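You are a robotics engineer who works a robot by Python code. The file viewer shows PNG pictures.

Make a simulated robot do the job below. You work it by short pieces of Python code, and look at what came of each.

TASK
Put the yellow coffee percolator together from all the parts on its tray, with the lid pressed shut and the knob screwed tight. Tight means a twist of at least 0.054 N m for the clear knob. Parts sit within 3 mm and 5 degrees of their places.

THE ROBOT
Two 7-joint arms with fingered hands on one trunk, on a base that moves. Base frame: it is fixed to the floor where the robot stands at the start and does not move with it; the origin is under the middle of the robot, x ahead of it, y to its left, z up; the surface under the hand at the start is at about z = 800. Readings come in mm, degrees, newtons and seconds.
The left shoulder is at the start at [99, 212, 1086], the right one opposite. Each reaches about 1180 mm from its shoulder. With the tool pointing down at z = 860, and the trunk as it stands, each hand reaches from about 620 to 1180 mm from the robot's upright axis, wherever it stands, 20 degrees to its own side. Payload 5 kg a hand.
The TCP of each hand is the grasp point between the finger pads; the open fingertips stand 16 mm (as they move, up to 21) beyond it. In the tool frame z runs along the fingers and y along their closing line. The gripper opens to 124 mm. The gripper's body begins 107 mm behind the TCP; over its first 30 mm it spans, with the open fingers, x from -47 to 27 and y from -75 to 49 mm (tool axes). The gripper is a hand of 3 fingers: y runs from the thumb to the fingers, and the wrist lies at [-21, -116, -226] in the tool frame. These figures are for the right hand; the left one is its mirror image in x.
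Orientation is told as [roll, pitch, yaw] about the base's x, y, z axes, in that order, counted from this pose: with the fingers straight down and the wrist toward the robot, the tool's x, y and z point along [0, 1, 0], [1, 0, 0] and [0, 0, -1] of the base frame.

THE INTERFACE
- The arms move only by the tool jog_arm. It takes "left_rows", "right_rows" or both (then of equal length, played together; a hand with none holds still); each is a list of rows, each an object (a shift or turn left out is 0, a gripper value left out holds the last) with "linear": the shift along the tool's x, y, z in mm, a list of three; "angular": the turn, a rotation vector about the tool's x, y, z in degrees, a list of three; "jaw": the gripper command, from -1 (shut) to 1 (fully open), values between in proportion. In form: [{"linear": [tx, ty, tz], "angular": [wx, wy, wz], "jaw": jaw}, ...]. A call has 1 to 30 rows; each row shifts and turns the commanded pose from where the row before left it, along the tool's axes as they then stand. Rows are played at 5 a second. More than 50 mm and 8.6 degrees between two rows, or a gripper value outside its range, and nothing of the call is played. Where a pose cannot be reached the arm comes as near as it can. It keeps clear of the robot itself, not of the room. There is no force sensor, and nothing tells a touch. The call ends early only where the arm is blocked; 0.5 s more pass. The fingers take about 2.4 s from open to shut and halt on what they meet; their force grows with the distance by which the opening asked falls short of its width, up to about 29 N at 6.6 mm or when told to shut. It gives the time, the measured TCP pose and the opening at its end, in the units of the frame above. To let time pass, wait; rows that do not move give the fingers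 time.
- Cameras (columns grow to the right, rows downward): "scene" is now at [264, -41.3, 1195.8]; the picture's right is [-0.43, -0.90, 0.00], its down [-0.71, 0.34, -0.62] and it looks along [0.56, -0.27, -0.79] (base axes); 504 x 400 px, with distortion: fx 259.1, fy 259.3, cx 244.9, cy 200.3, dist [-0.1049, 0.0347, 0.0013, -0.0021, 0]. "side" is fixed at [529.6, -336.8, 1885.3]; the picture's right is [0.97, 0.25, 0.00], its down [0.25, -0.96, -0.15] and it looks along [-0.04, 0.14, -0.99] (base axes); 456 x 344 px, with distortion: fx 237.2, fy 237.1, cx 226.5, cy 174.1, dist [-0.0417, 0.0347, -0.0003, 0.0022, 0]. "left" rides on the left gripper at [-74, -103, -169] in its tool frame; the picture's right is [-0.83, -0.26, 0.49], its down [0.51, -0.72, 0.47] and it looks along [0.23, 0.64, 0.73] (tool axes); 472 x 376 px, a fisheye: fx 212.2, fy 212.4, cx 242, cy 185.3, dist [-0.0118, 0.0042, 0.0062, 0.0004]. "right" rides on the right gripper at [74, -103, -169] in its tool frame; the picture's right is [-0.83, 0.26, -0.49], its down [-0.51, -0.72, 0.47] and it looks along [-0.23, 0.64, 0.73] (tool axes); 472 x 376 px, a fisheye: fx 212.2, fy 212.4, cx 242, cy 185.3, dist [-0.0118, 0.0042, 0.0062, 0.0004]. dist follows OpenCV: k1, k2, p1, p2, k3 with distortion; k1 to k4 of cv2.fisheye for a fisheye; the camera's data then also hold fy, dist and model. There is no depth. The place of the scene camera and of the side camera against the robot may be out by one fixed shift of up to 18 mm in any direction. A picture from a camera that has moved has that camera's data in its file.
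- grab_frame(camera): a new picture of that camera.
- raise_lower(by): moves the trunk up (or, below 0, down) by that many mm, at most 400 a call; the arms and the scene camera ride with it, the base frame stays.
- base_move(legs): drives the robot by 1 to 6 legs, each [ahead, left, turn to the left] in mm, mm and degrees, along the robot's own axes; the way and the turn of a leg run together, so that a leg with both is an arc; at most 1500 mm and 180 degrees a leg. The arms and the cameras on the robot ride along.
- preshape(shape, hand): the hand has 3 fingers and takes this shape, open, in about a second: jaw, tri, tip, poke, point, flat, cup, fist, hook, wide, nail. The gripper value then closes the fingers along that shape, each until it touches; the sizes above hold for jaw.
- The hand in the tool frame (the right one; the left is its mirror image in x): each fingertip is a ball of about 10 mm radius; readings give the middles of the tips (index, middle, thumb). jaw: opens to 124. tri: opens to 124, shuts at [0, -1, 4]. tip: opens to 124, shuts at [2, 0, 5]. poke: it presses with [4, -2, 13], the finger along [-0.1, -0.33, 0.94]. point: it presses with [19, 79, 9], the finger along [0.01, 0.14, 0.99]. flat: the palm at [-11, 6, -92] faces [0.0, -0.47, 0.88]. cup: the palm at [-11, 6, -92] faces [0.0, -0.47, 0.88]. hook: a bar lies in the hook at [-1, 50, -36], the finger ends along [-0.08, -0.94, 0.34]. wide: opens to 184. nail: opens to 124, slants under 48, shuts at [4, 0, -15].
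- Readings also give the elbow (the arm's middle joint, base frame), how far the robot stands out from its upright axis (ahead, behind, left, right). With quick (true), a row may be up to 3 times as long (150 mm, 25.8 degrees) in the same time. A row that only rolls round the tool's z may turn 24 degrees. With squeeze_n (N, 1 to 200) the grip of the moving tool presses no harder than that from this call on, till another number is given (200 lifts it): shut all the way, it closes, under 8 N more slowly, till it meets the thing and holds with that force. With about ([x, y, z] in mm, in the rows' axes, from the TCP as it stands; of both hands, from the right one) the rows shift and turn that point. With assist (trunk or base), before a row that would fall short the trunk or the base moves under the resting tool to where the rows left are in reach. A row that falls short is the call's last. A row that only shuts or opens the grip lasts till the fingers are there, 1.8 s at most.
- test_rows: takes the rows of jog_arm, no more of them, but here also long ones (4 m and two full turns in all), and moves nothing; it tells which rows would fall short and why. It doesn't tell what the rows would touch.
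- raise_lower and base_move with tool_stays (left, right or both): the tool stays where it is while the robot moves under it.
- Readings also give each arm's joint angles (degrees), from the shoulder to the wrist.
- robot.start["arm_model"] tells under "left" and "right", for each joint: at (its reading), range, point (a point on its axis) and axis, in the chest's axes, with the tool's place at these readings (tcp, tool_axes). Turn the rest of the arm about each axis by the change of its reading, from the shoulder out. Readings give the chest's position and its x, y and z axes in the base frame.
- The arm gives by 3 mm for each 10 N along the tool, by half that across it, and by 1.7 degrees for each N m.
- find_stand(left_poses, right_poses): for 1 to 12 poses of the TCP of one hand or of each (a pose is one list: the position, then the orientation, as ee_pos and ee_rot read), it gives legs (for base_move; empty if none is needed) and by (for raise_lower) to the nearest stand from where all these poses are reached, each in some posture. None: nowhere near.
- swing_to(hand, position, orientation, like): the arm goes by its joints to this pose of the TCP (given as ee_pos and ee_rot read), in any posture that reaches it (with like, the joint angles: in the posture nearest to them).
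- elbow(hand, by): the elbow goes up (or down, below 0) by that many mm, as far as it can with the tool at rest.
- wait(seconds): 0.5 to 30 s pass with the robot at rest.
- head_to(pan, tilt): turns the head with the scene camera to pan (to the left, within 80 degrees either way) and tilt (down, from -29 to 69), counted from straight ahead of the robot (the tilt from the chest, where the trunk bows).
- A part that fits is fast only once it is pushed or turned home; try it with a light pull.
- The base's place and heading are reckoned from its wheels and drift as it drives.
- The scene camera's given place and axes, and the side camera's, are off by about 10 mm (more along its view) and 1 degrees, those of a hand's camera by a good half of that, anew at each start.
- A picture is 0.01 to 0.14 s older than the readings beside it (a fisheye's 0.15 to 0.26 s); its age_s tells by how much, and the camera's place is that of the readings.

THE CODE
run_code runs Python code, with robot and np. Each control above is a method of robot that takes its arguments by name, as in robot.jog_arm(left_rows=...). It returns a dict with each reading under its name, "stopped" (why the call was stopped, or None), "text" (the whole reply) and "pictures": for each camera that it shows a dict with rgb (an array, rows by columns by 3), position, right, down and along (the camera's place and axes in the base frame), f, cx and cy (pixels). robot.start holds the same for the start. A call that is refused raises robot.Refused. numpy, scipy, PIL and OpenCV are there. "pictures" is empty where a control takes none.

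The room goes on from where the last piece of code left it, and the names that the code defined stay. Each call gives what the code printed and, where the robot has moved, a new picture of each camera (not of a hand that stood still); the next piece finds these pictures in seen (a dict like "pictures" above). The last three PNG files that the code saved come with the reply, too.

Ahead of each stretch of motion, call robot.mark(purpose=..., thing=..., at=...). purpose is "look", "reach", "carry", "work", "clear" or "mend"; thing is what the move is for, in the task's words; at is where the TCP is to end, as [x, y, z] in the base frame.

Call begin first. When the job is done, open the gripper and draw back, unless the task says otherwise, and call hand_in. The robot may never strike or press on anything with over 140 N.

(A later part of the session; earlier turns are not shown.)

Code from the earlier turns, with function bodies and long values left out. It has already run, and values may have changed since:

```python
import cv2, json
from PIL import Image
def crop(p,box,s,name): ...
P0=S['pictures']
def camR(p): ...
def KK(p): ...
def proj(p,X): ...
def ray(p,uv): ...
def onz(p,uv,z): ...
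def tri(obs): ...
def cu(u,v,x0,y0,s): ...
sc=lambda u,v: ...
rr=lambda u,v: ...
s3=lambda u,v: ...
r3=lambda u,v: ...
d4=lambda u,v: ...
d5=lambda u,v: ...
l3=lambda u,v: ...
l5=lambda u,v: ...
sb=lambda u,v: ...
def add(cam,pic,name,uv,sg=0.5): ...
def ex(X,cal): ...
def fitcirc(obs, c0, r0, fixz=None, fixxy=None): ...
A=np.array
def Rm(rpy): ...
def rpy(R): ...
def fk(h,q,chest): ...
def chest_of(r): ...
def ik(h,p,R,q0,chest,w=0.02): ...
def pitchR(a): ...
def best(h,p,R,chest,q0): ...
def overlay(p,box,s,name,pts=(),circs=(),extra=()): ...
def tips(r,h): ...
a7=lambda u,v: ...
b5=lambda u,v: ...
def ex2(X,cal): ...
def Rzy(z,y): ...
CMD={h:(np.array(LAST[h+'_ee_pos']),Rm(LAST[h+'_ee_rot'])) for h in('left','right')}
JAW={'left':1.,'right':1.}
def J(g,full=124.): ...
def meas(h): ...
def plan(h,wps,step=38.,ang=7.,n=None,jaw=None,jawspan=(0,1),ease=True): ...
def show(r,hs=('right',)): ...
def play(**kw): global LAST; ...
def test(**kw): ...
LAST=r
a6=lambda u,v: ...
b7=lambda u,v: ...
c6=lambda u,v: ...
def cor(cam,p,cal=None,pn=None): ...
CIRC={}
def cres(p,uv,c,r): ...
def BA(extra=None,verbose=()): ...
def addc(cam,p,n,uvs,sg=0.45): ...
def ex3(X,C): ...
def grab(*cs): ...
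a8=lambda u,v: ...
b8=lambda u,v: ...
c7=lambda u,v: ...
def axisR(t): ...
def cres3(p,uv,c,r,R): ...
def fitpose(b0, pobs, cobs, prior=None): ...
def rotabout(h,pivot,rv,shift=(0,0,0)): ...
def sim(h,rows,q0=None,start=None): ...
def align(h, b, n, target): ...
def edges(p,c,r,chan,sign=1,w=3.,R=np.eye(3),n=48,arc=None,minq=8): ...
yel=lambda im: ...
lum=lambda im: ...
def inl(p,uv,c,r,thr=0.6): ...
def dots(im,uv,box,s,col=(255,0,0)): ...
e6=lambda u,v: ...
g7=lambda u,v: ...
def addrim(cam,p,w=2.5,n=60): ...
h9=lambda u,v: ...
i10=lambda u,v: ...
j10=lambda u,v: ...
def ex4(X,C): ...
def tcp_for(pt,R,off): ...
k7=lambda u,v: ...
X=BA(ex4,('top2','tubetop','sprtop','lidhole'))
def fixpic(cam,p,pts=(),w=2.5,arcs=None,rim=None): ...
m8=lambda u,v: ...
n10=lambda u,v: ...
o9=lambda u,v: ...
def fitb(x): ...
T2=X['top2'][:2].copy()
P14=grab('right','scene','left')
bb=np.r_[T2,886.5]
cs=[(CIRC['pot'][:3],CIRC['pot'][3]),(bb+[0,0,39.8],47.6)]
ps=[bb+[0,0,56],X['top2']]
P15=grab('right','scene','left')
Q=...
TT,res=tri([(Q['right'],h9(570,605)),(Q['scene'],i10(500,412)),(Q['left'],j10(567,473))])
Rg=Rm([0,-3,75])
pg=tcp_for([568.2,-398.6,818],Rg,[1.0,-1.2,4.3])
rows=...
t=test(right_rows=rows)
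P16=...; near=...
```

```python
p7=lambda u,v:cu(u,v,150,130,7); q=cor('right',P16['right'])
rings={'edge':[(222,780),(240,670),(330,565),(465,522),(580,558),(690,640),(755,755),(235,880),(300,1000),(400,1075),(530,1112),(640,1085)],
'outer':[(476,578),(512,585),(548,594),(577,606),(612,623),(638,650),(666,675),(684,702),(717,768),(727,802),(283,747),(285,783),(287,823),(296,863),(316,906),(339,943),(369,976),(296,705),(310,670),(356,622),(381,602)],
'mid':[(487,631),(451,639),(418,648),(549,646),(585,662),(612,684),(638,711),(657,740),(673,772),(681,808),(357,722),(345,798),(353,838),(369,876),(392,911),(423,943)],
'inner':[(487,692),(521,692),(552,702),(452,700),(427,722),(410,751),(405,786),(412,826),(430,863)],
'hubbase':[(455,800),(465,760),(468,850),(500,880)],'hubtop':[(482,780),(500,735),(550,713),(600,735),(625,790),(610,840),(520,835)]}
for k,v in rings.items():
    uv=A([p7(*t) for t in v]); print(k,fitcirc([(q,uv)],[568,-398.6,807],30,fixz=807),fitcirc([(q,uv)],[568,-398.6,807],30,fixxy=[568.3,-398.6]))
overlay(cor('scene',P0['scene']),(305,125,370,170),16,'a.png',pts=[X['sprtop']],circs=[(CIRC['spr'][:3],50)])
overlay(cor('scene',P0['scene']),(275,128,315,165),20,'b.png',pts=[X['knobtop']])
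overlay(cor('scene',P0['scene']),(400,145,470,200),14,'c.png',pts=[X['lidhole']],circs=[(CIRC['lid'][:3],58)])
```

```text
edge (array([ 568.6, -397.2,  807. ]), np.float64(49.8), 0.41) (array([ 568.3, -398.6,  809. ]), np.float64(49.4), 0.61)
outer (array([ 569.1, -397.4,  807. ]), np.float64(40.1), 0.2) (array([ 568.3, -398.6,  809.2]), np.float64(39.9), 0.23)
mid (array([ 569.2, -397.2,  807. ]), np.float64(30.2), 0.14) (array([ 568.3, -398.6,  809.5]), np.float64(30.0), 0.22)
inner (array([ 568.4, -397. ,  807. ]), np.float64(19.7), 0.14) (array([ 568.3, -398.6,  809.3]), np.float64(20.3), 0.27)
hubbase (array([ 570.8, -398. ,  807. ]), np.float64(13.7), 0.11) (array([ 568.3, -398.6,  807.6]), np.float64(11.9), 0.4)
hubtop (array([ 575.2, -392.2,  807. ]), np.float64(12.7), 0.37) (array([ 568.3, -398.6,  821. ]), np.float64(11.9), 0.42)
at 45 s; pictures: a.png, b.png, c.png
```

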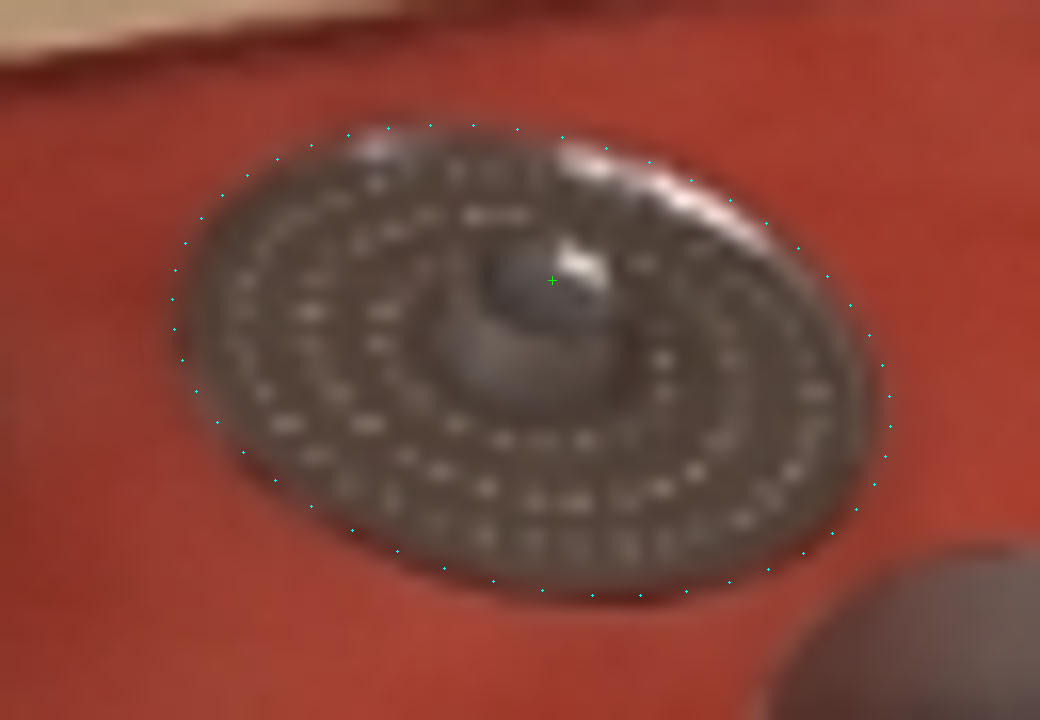

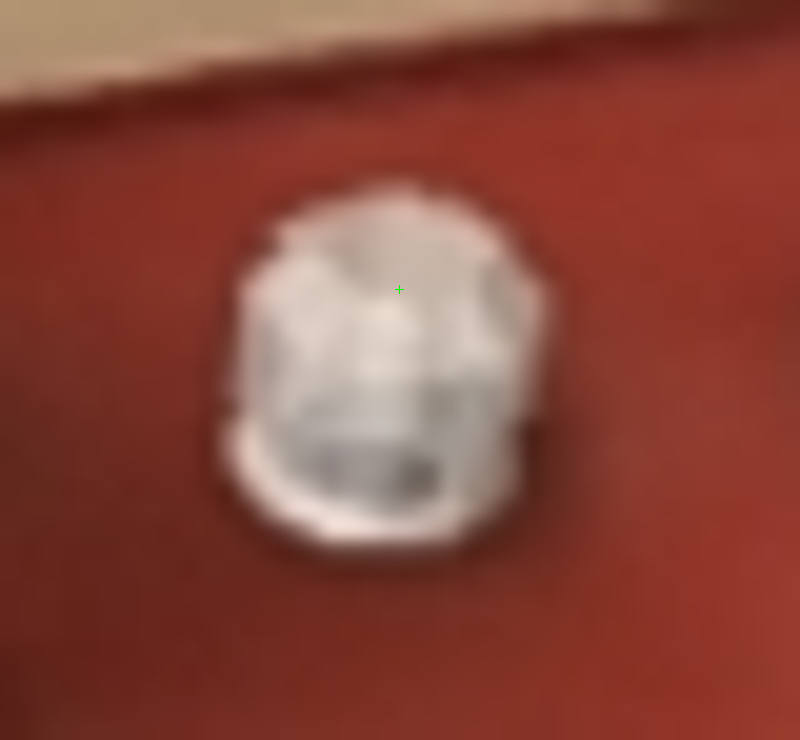

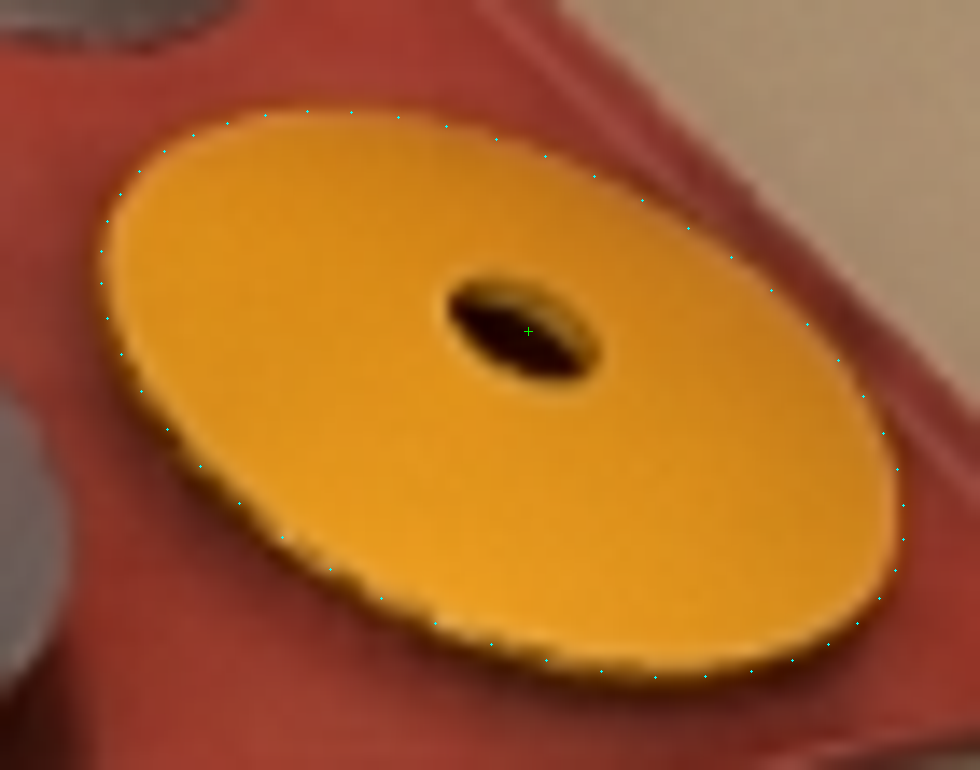

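```python
robot.mark(purpose="reach",thing="spreader plate",at=[569.5,-398,821])
rows=plan('right',[(CMD['right'][0]+[0.5,-0.4,-25.3],None)],n=4,jaw=J(36))+[{'jaw':J(36)},{'jaw':-1}]
play(right_rows=rows,squeeze_n=12); print(tips(LAST,'right'))
P17=grab('right','scene'); L17=LAST
overlay(cor('right',P17['right']),(165,170,305,310),7,'a.png',pts=near+list(tips(LAST,'right')),circs=[(CIRC[k][:3],CIRC[k][3]) for k in ('spr','lid')])
overlay(cor('scene',P17['scene']),(275,150,345,215),12,'b.png',pts=near+list(tips(LAST,'right')),circs=[(CIRC[k][:3],CIRC[k][3]) for k in ('spr','lid')])
```

```text
t 47.3 stopped None
right [569.1, -399.4, 824.8] [-0.2, -2.6, 75.2] cmd [ 569.9 -398.3  821.1] [ 0. -3. 75.] gap 19.3 [[1.3, 22.4, 5.9], [-12.1, -4.2, -56.7], [-0.5, -19.5, 3.5]] q [30.2, 60.3, -12.6, 101.9, 95.2, -72.2, -63.7] elbow [125.1, -623.2, 1046.8]
[[ 573.65 -377.18  819.92]
 [ 578.88 -408.99  881.29]
 [ 564.66 -418.21  820.42]]
at 47 s; pictures: scene, right, side, a.png, b.png
```

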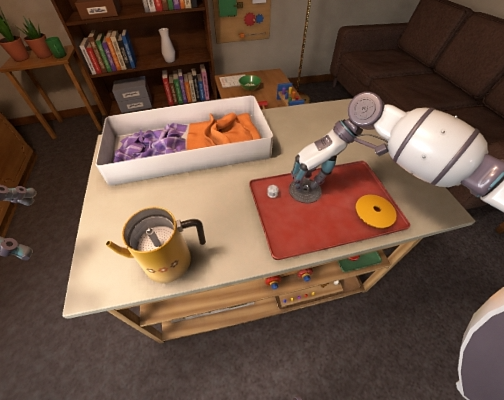

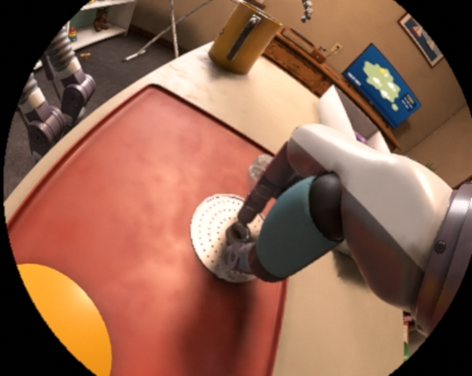

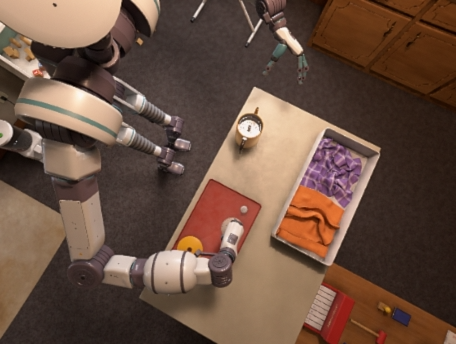

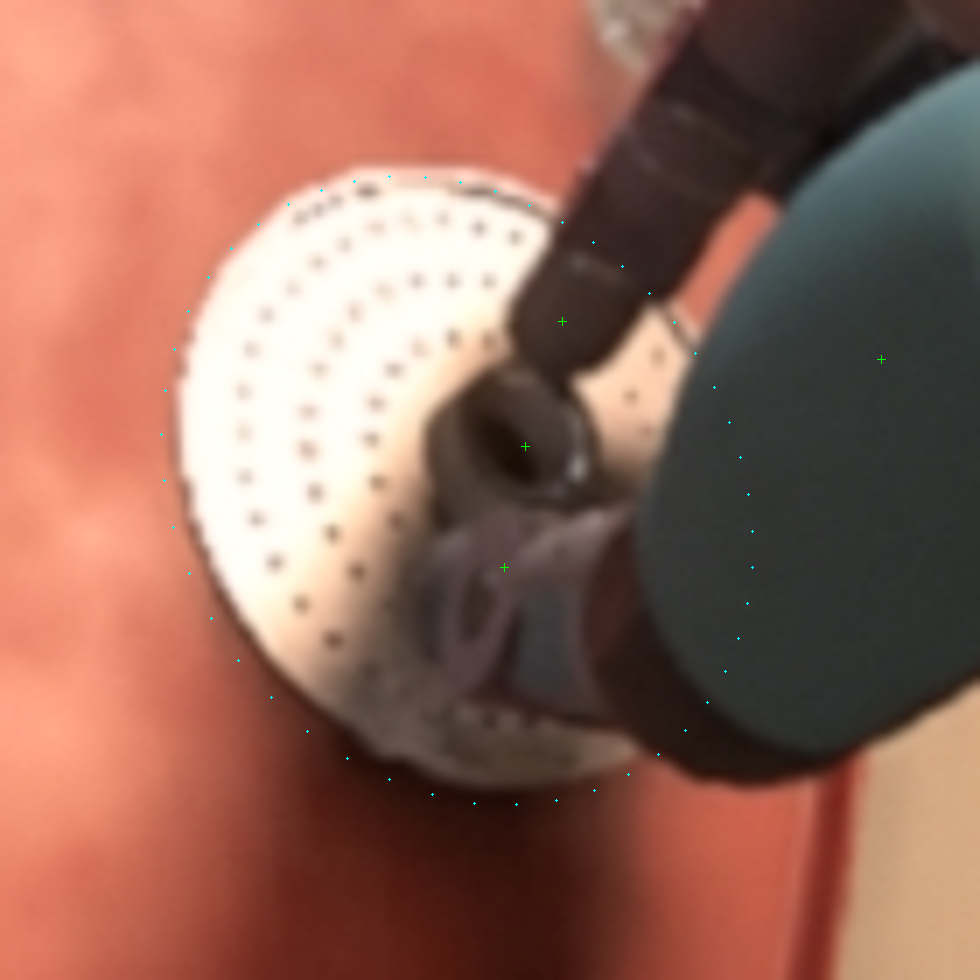

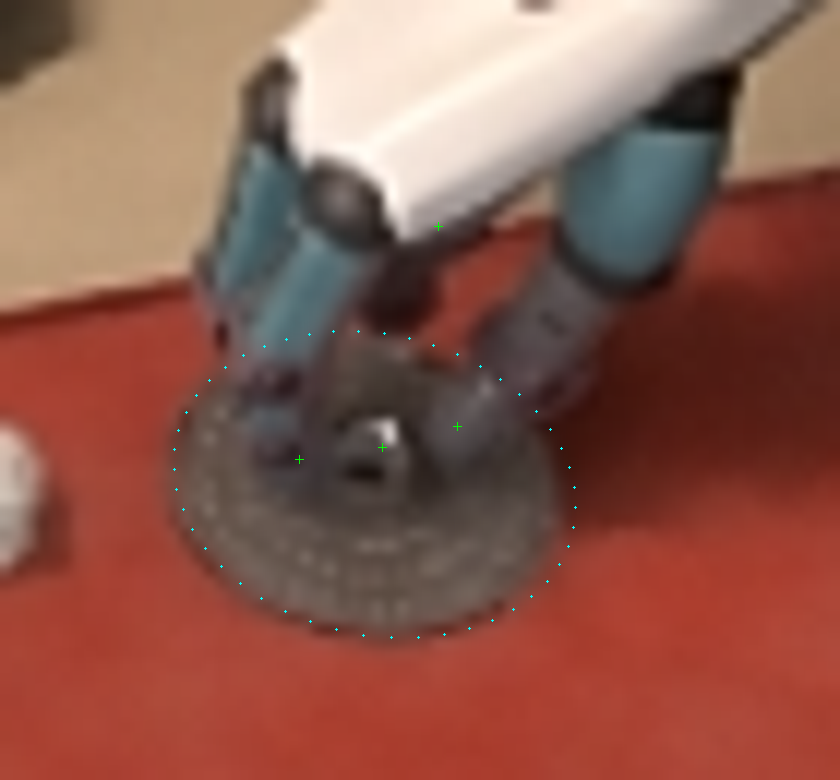

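```python
robot.mark(purpose="carry",thing="spreader plate",at=[534,40,950])
play(right_rows=plan('right',[(CMD['right'][0]+[0,0,30],None)],n=5))
P18=grab('right'); L18=LAST
Image.fromarray(np.hstack([overlay(cor('right',p),(170,180,290,300),5,None) for p in (P17['right'],P18['right'])])).save('a.png')
```

```text
t 48.8 stopped None
right [570.4, -399.9, 851.7] [-0.2, -3.3, 75.3] cmd [ 569.9 -398.3  851.1] [ 0. -3. 75.] gap 0.0 [[2.8, 9.7, 5.8], [-12.1, -4.2, -56.7], [0.0, -7.3, 4.5]] q [30.7, 61.5, -11.4, 103.4, 96.7, -73.1, -62.1] elbow [125.7, -630.1, 1052.8]
at 49 s; pictures: scene, right, side, a.png
```

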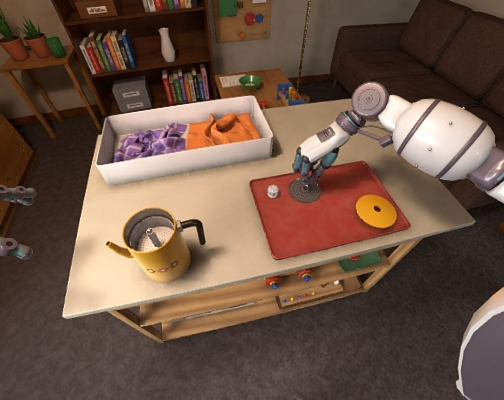

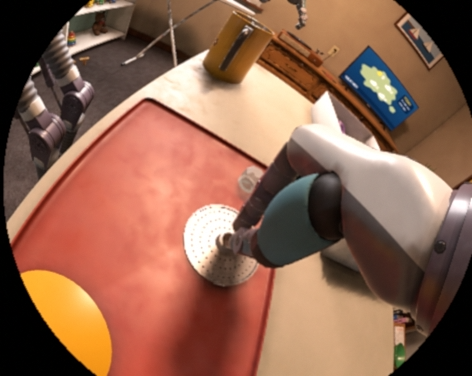

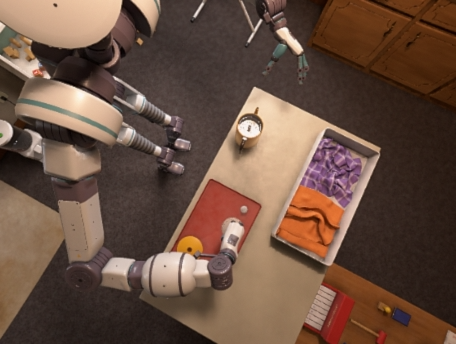

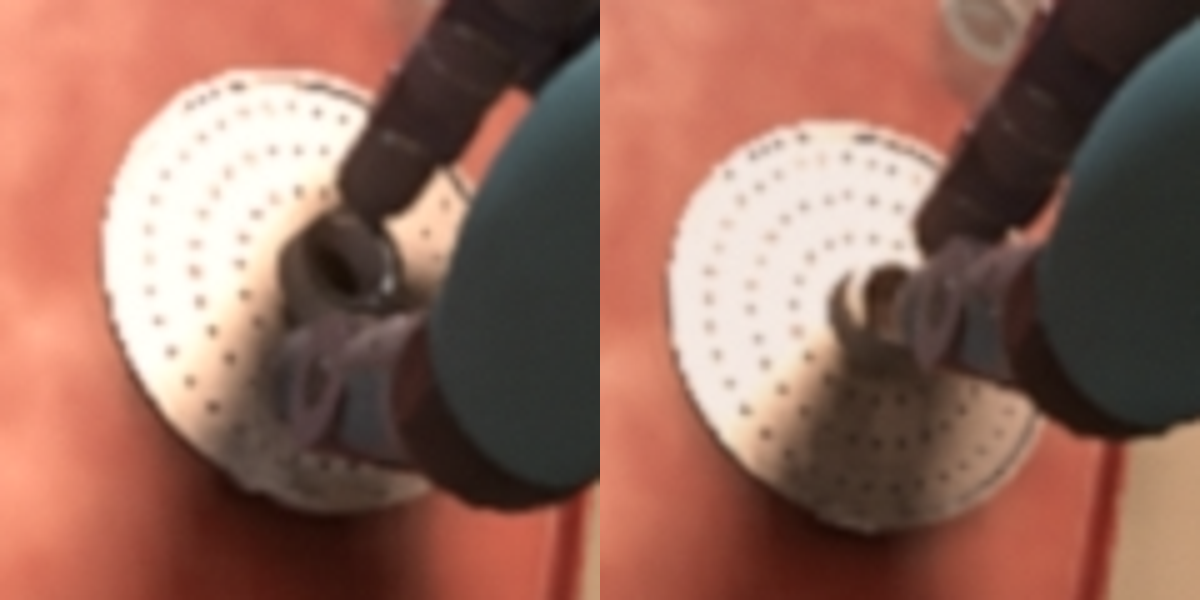

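```python
robot.mark(purpose="mend",thing="spreader plate",at=[570,-398,868])
play(right_rows=plan('right',[(CMD['right'][0]+[0,0,17],[0,0,75])],n=2))
r=robot.preshape(shape='nail',hand='right'); LAST=r; JAW['right']=1.; show(r)
play(right_rows=plan('right',[(CMD['right'][0]+[0,0,-22],None)],n=6,jaw=J(35),jawspan=(0,0.6)))
P19=grab('right','scene'); L19=LAST; print(tips(LAST,'right'))
overlay(cor('right',P19['right']),(165,150,325,310),7,'a.png',pts=near+list(tips(LAST,'right')),circs=[(CIRC[k][:3],CIRC[k][3]) for k in ('spr','lid')])
overlay(cor('scene',P19['scene']),(275,135,355,215),12,'b.png',pts=near+list(tips(LAST,'right')),circs=[(CIRC[k][:3],CIRC[k][3]) for k in ('spr','lid')])
```

```text
t 50.0 stopped None
right [571.8, -399.5, 869.0] [-0.3, -0.1, 74.8] cmd [ 569.9 -398.3  868.1] [ 0.  0. 75.] gap 0.0 [[3.2, 8.0, 6.1], [-13.1, -4.2, -68.9], [-1.2, -6.1, 2.8]] q [32.8, 62.8, -12.6, 105.5, 94.4, -74.5, -58.3] elbow [131.3, -633.0, 1066.3]
t 51.1 stopped None
right [571.8, -399.4, 869.1] [-0.3, -0.1, 74.8] cmd [ 569.9 -398.3  868.1] [ 0.  0. 75.] gap 111.1 [[-0.2, 69.7, 2.7], [-13.6, -4.5, -56.7], [0.2, -69.2, 2.3]] q [32.8, 62.8, -12.6, 105.4, 94.4, -74.5, -58.3] elbow [133.3, -632.5, 1065.8]
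t 52.9 stopped None
right [569.7, -399.5, 846.7] [-0.3, -0.1, 74.8] cmd [ 569.9 -398.3  846.1] [ 0.  0. 75.] gap 44.8 [[4.8, 30.4, -14.6], [-13.6, -4.5, -56.7], [1.7, -31.7, -16.3]] q [32.0, 61.7, -13.3, 104.2, 93.4, -73.5, -59.7] elbow [133.0, -625.6, 1056.0]
[[ 572.96 -368.91  861.33]
 [ 581.33 -407.43  903.46]
 [ 559.66 -429.65  862.94]]
at 53 s; pictures: scene, right, side, a.png, b.png
```

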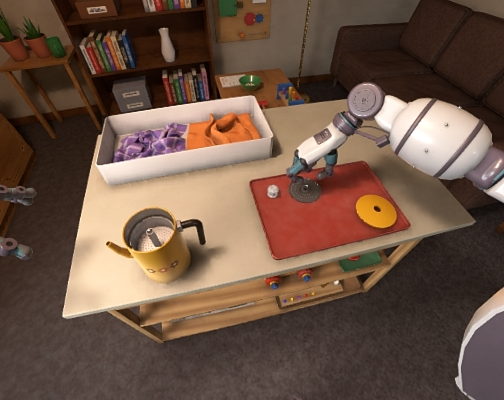

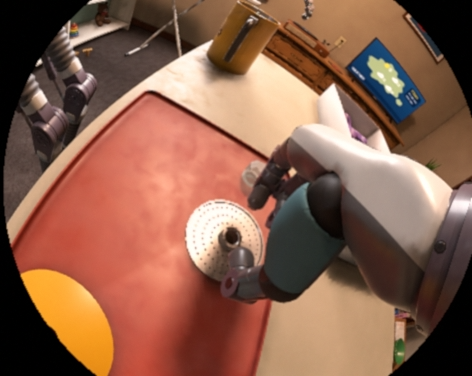

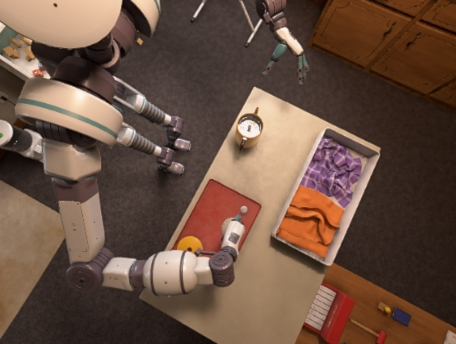

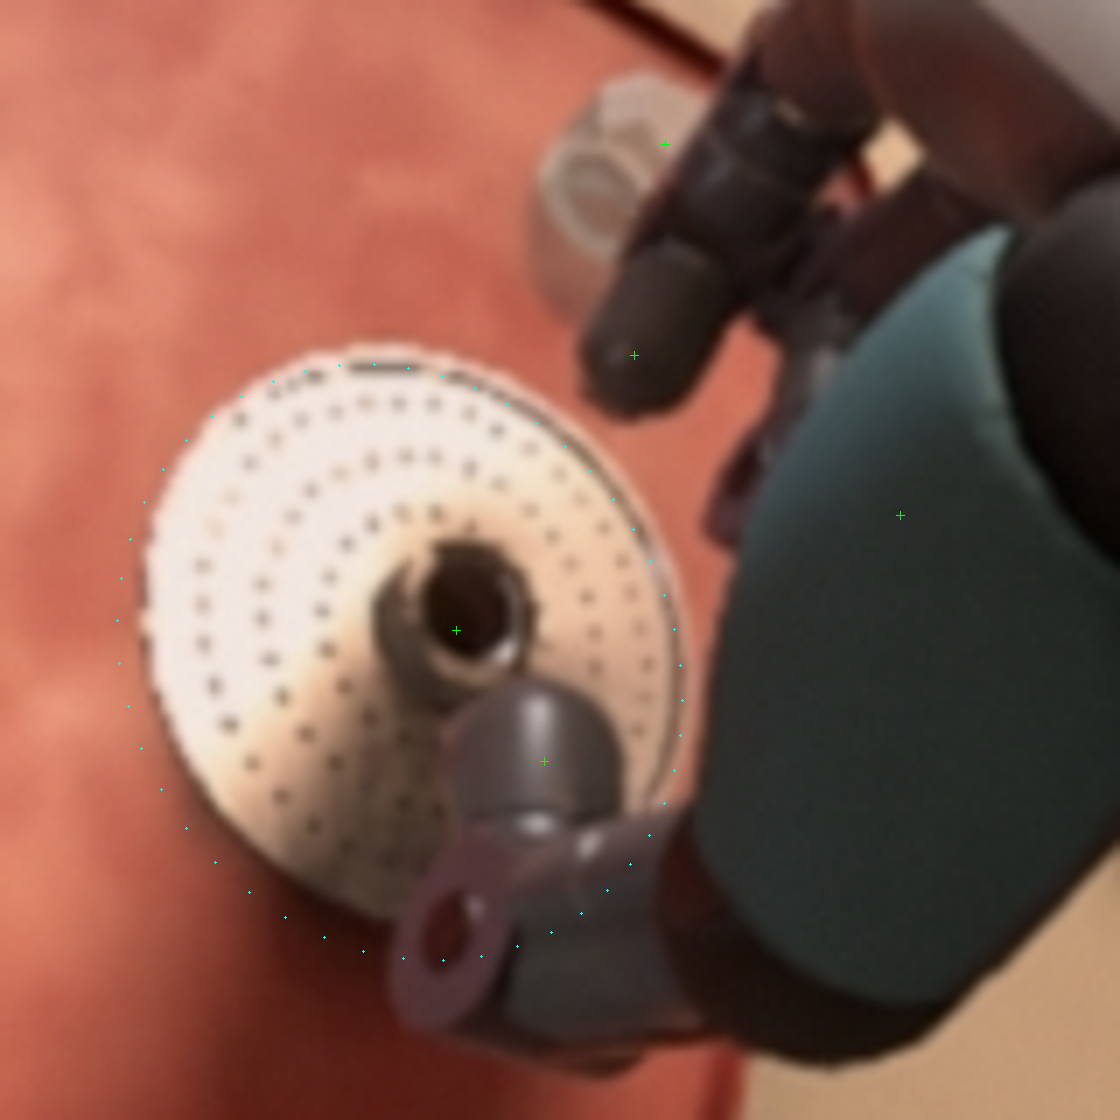

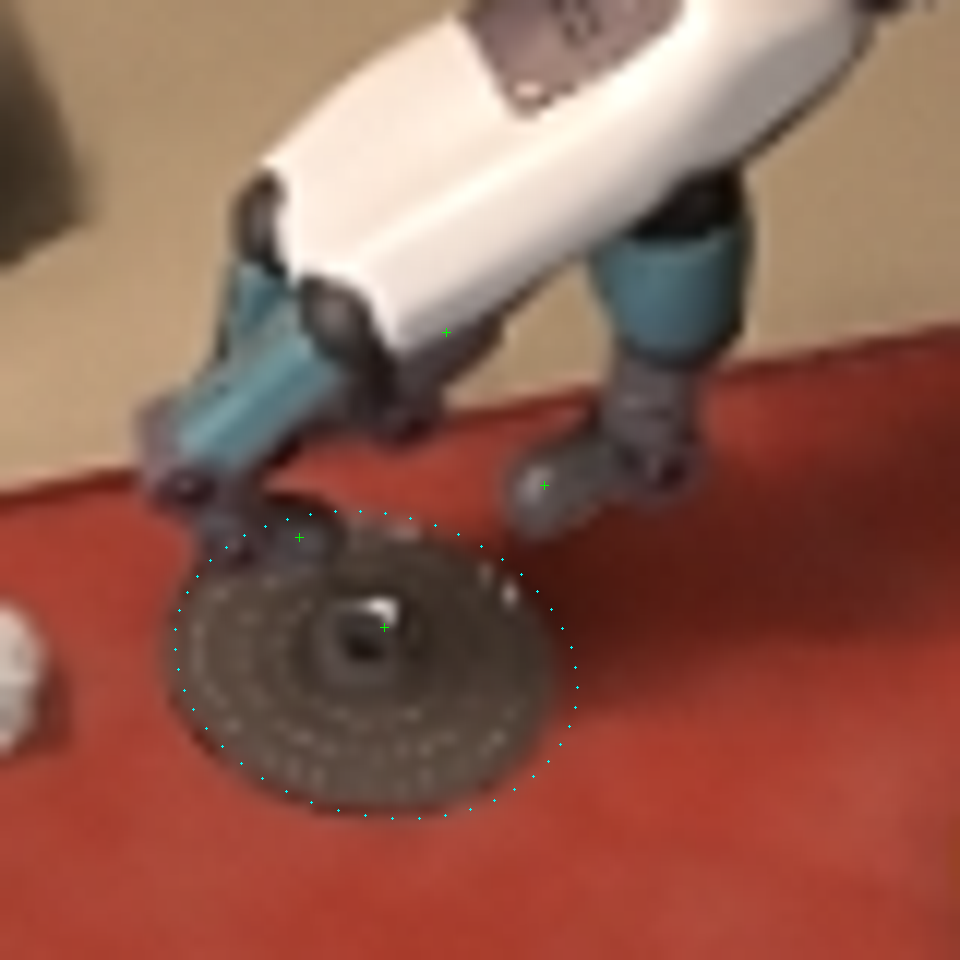

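```python
q7=lambda u,v:cu(u,v,165,150,7); s12=lambda u,v:cu(u,v,275,135,12)
qr=cor('right',P19['right']); qs=cor('scene',P19['scene']); pT,RT=meas('right')
def totool(Xw): return RT.T@(np.array(Xw)-pT)
def onplane(p,uv,p0,n):
    r=ray(p,uv)[0]; return p['position']+r*((p0-p['position'])@n)/(r@n)
Xj,res=tri([(qr,q7(450,930)),(qs,s12(668,467))]); print('thumb IP',totool(Xj),res)
for nm,uv,xx in (('thumbIP',(668,467),13),('thumb IP outer',(705,460),3),('thumb tip bottom',(530,540),3),('idxPIP',(185,490),15),('idxPIP outer',(137,455),5),('idxDIP',(218,540),14),('idxDIP outer',(192,545),5),('idx tip',(345,545),4)):
    print(nm,totool(onplane(qs,s12(*uv),pT+RT[:,0]*xx,RT[:,0])))
outer=[(398,403),(434,404),(467,414),(498,430),(335,412),(304,422),(250,462),(202,565),(203,605),(205,645),(215,686),(230,723),(252,763),(282,796),(647,665),(623,561),(581,499)]
inner=[(402,512),(436,513),(373,524),(347,544),(330,575),(322,610),(328,649),(345,686)]
print(fitcirc([(qr,A([q7(*t) for t in outer]))],[568,-398.6,807],40,fixz=808), fitcirc([(qr,A([q7(*t) for t in inner]))],[568,-398.6,807],20,fixz=808))
print(tri([(qr,q7(470,608)),(qs,s12(368,625))]))
```

```text
thumb IP [ 10.29 -57.93 -25.54] [array([ 0.6, -0.1]), array([0.1, 0.1])]
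thumbIP [ 13.   -55.47 -29.4 ]
thumb IP outer [  3.   -72.26 -18.15]
thumb tip bottom [  3.   -31.8    1.64]
idxPIP [ 15.    65.88 -48.54]
idxPIP outer [  5.    74.27 -51.16]
idxDIP [ 14.    55.13 -28.75]
idxDIP outer [  5.    57.03 -17.74]
idx tip [ 4.   17.59 -8.19]
(array([ 570.3, -395. ,  808. ]), np.float64(39.8), 0.21) (array([ 570.3, -394.9,  808. ]), np.float64(20.0), 0.09)
(array([ 570.  , -394.95,  819.67]), [array([-0.,  0.]), array([-0., -0.])])
at 53 s; pictures: none, as the robot has not moved
```

```python
robot.mark(purpose="mend",thing="spreader plate",at=[574,-395.5,805])
c=CMD['right'][0]
play(right_rows=plan('right',[(c+[4.0,3.5,-22],[0,-1,75]),(c+[4.0,3.5,-41.5],None)],n=6))
P20=grab('right','scene'); L20=LAST; print(tips(LAST,'right'))
sp=[([570.2,-394.9,808],49.5)]
overlay(cor('right',P20['right']),(185,150,325,300),7,'a.png',pts=list(tips(LAST,'right')),circs=sp)
overlay(cor('scene',P20['scene']),(270,150,345,215),12,'b.png',pts=list(tips(LAST,'right')),circs=sp)
```

```text
t 54.6 stopped None
right [575.2, -396.1, 804.4] [0.1, -1.1, 74.9] cmd [ 573.9 -394.8  804.6] [ 0. -1. 75.] gap 35.4 [[4.8, 26.5, -14.7], [-13.6, -4.5, -56.7], [2.6, -28.2, -15.8]] q [31.4, 58.8, -14.8, 100.8, 92.3, -72.1, -63.0] elbow [131.7, -615.1, 1037.1]
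[[ 577.42 -369.55  819.61]
 [ 586.97 -405.06  860.98]
 [ 565.29 -422.94  819.66]]
at 55 s; pictures: scene, right, side, a.png, b.png
```

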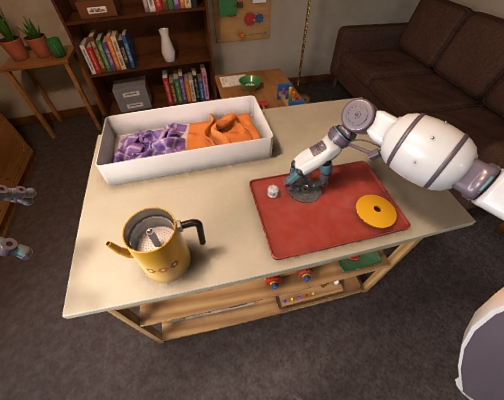

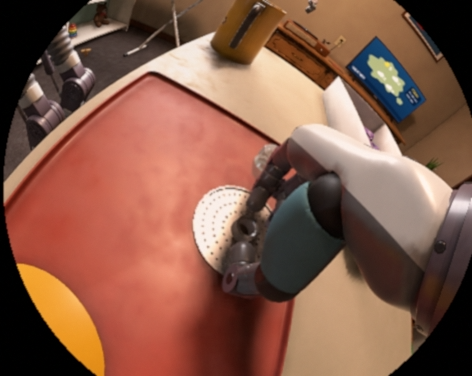

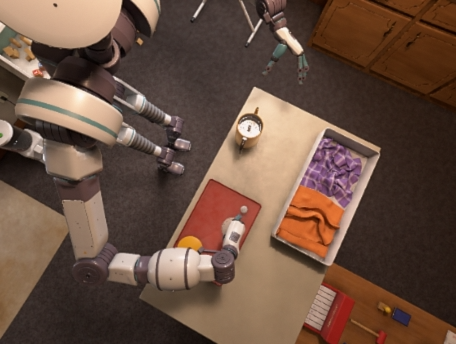

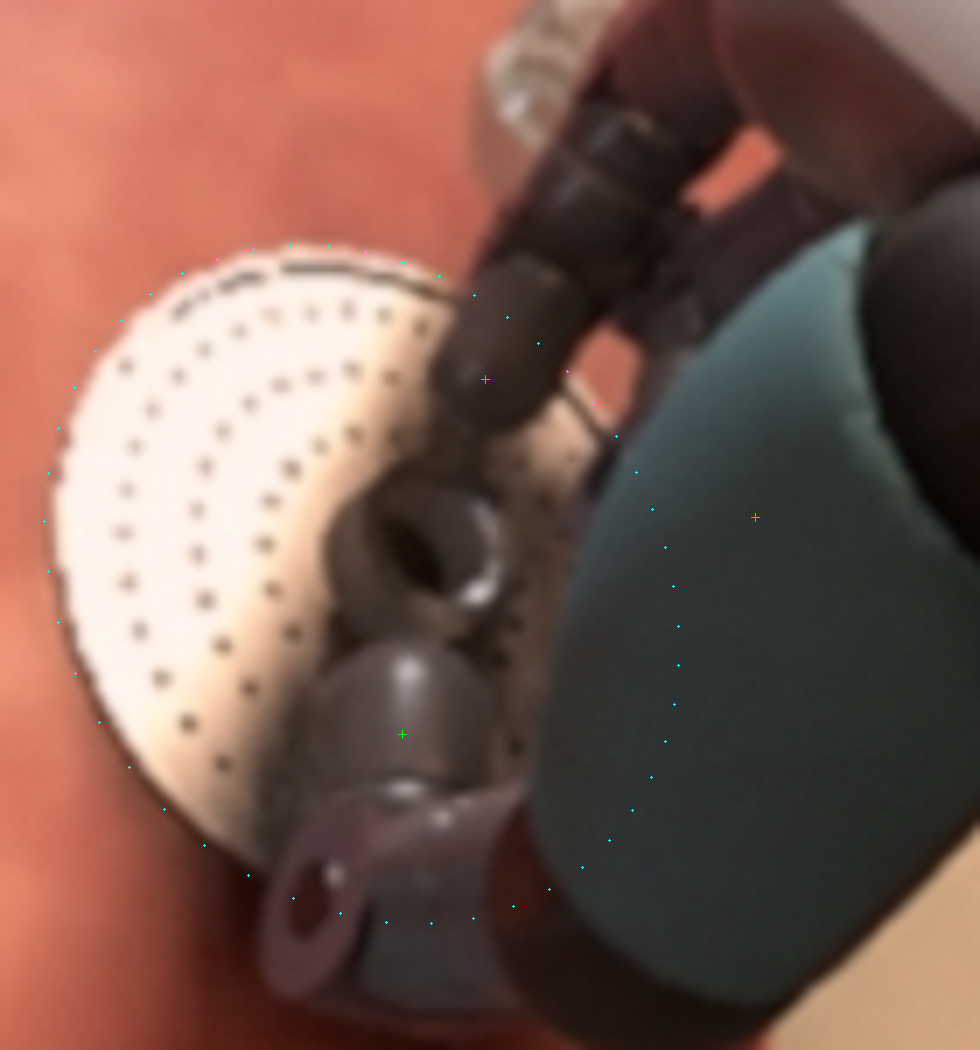

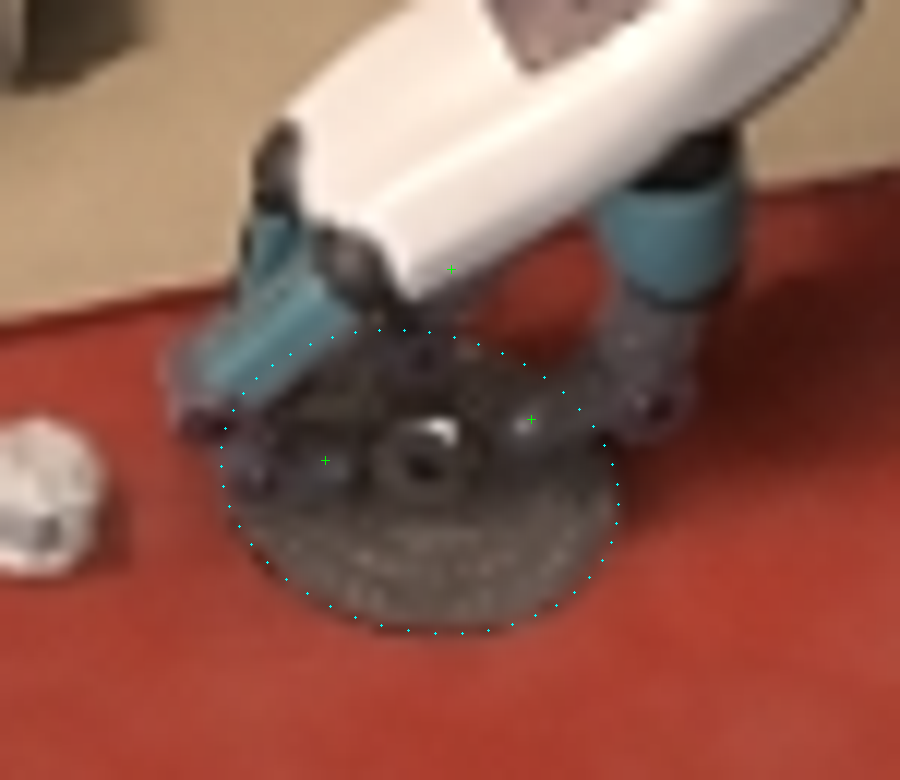

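```python
c=CMD['right'][0]
play(right_rows=plan('right',[(c+[-0.8,0.6,-2.8],None)],n=2)+[{'jaw':-1}],squeeze_n=5)
P21=grab('right'); L21=LAST; print(tips(LAST,'right'))
overlay(cor('right',P21['right']),(185,150,325,300),7,'a.png',pts=list(tips(LAST,'right')),circs=sp)
```

```text
t 55.8 stopped None
right [572.8, -395.9, 802.6] [0.1, -1.1, 74.8] cmd [ 573.1 -394.2  801.8] [ 0. -1. 75.] gap 24.9 [[5.3, 20.8, -14.5], [-13.6, -4.5, -56.7], [2.9, -22.8, -16.4]] q [31.2, 58.8, -14.8, 100.8, 92.2, -71.8, -63.1] elbow [133.0, -617.0, 1037.2]
[[ 573.09 -374.72  817.51]
 [ 584.55 -404.88  859.18]
 [ 563.97 -417.45  818.56]]
at 56 s; pictures: scene, right, side, a.png
```

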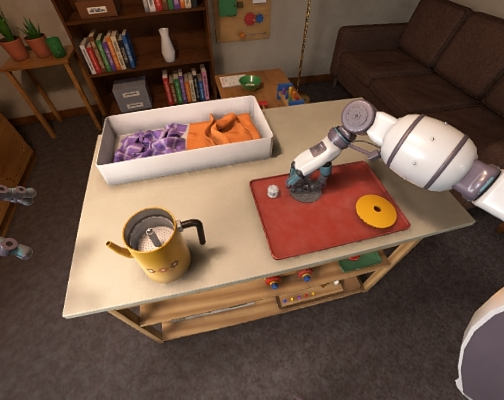

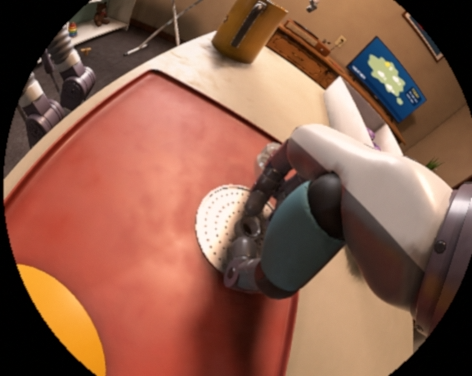

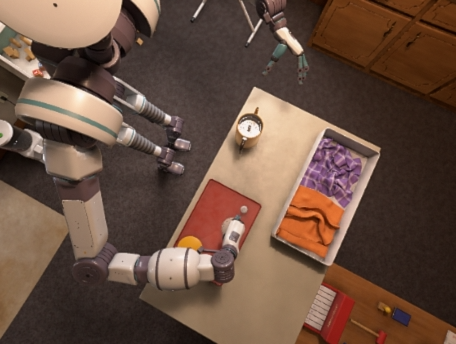

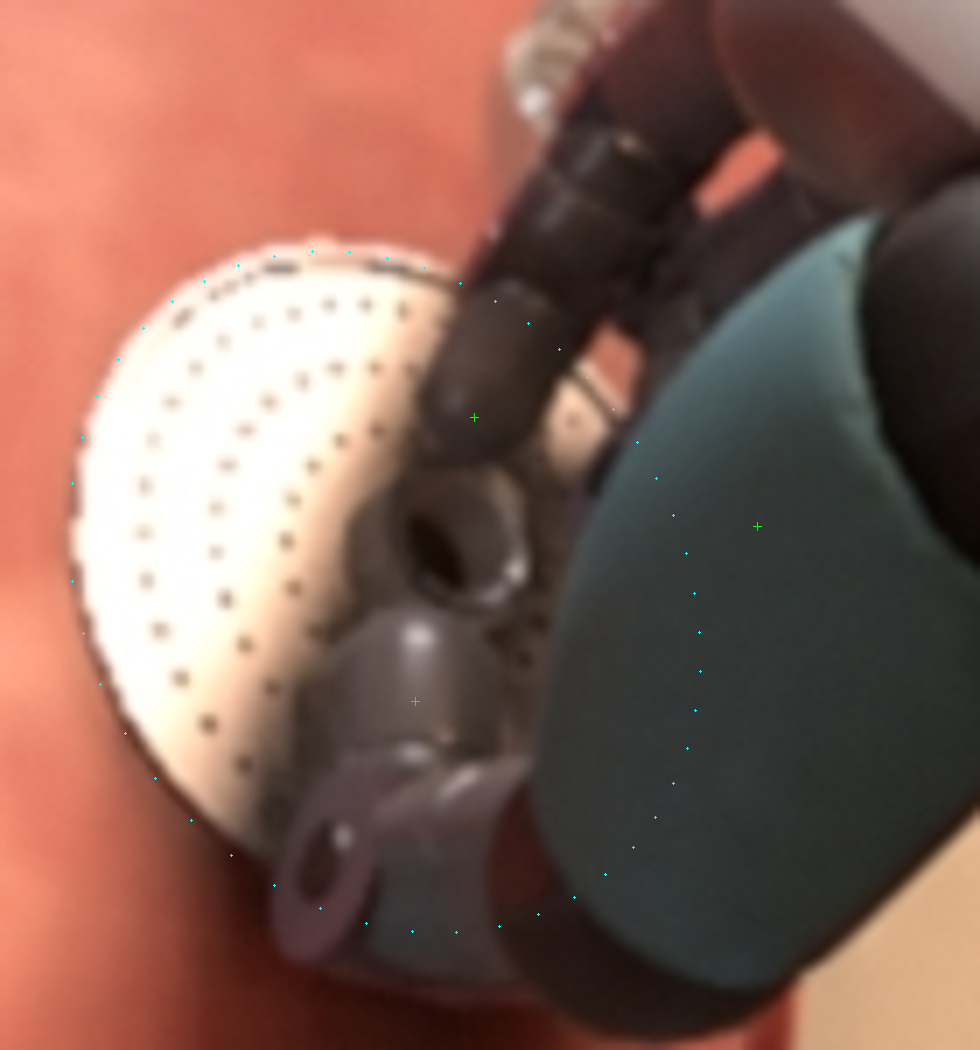

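```python
robot.mark(purpose="carry",thing="spreader plate",at=[537,39,946])
R_=CMD['right'][1]; up=lambda d:{'linear':(R_.T@[0,0,d]).round(3).tolist()}
play(right_rows=[up(0),up(2),up(5),up(8),up(8)])
P22=grab('right'); L22=LAST
Image.fromarray(np.hstack([overlay(cor('right',p),(185,170,305,300),5,None) for p in (P21['right'],P22['right'])])).save('a.png')
```

```text
t 57.3 stopped None
right [574.3, -395.5, 826.1] [0.0, -1.0, 74.8] cmd [ 573.1 -394.2  824.8] [ 0. -1. 75.] gap 16.1 [[6.0, 17.5, -13.7], [-12.4, -4.4, -67.8], [3.0, -22.1, -16.9]] q [31.8, 60.0, -14.0, 102.3, 93.1, -72.8, -61.5] elbow [133.3, -624.8, 1046.4]
at 57 s; pictures: scene, right, side, a.png
```

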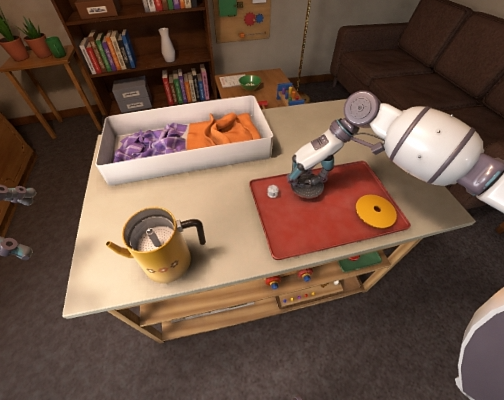

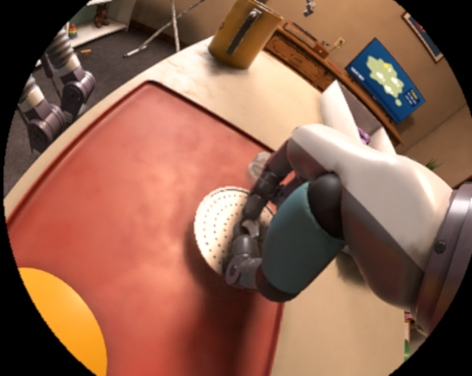

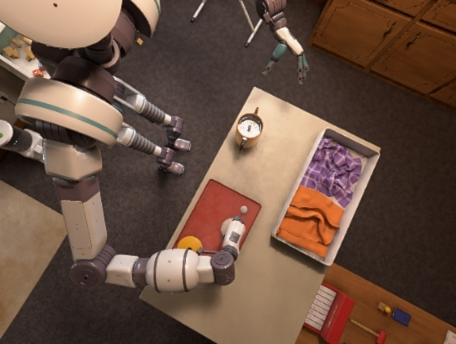

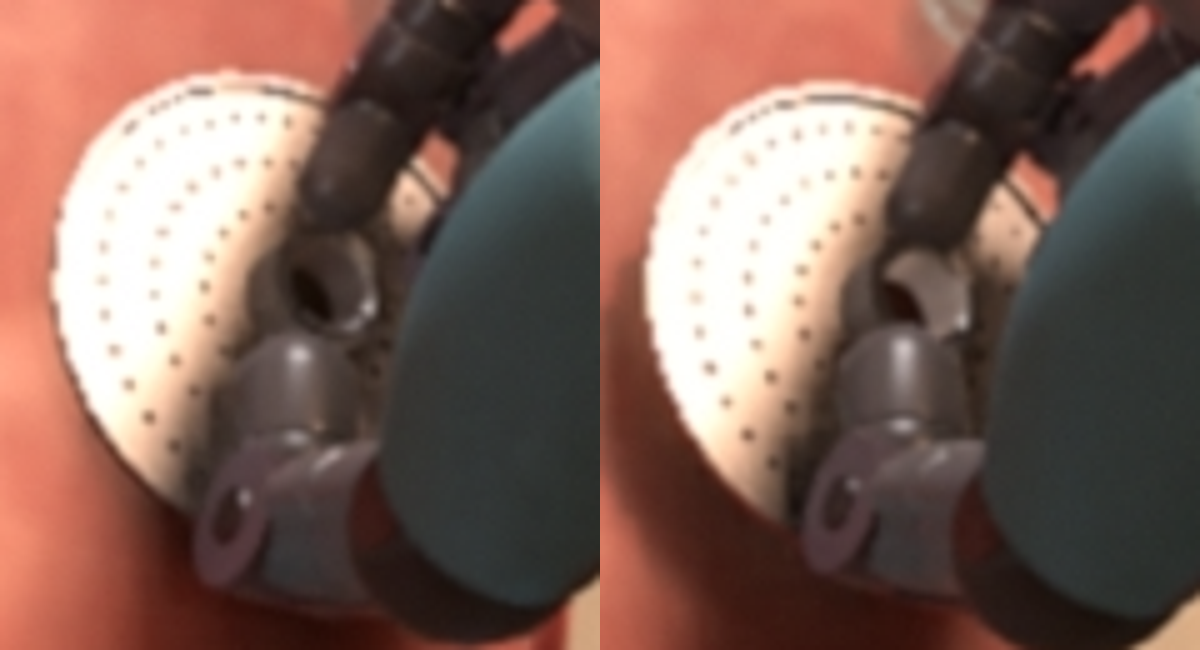

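```python
r=robot.wait(seconds=2); LAST=r; show(r)
P23=grab('right','scene')
Image.fromarray(np.hstack([overlay(cor('right',p),(185,170,285,290),7,None) for p in (P22['right'],P23['right'])])).save('a.png')
g=lambda p:cv2.cvtColor(p['rgb'],cv2.COLOR_RGB2GRAY).astype(np.float32)[190:250,198:236]
print(cv2.phaseCorrelate(g(P22['right']),g(P23['right'])))
overlay(cor('scene',P23['scene']),(270,140,345,215),12,'b.png')
```

```text
t 59.3 stopped None
right [574.4, -395.7, 825.7] [0.1, -1.0, 74.8] cmd [ 573.1 -394.2  824.8] [ 0. -1. 75.] gap 15.8 [[6.0, 17.5, -13.7], [-13.0, -2.6, -68.3], [3.0, -22.1, -16.9]] q [31.8, 59.9, -14.0, 102.3, 93.1, -72.8, -61.5] elbow [131.8, -620.5, 1046.9]
((-0.05104317550475912, 0.11248570020693549), 0.9807309466103713)
at 59 s; pictures: scene, side, a.png, b.png
```

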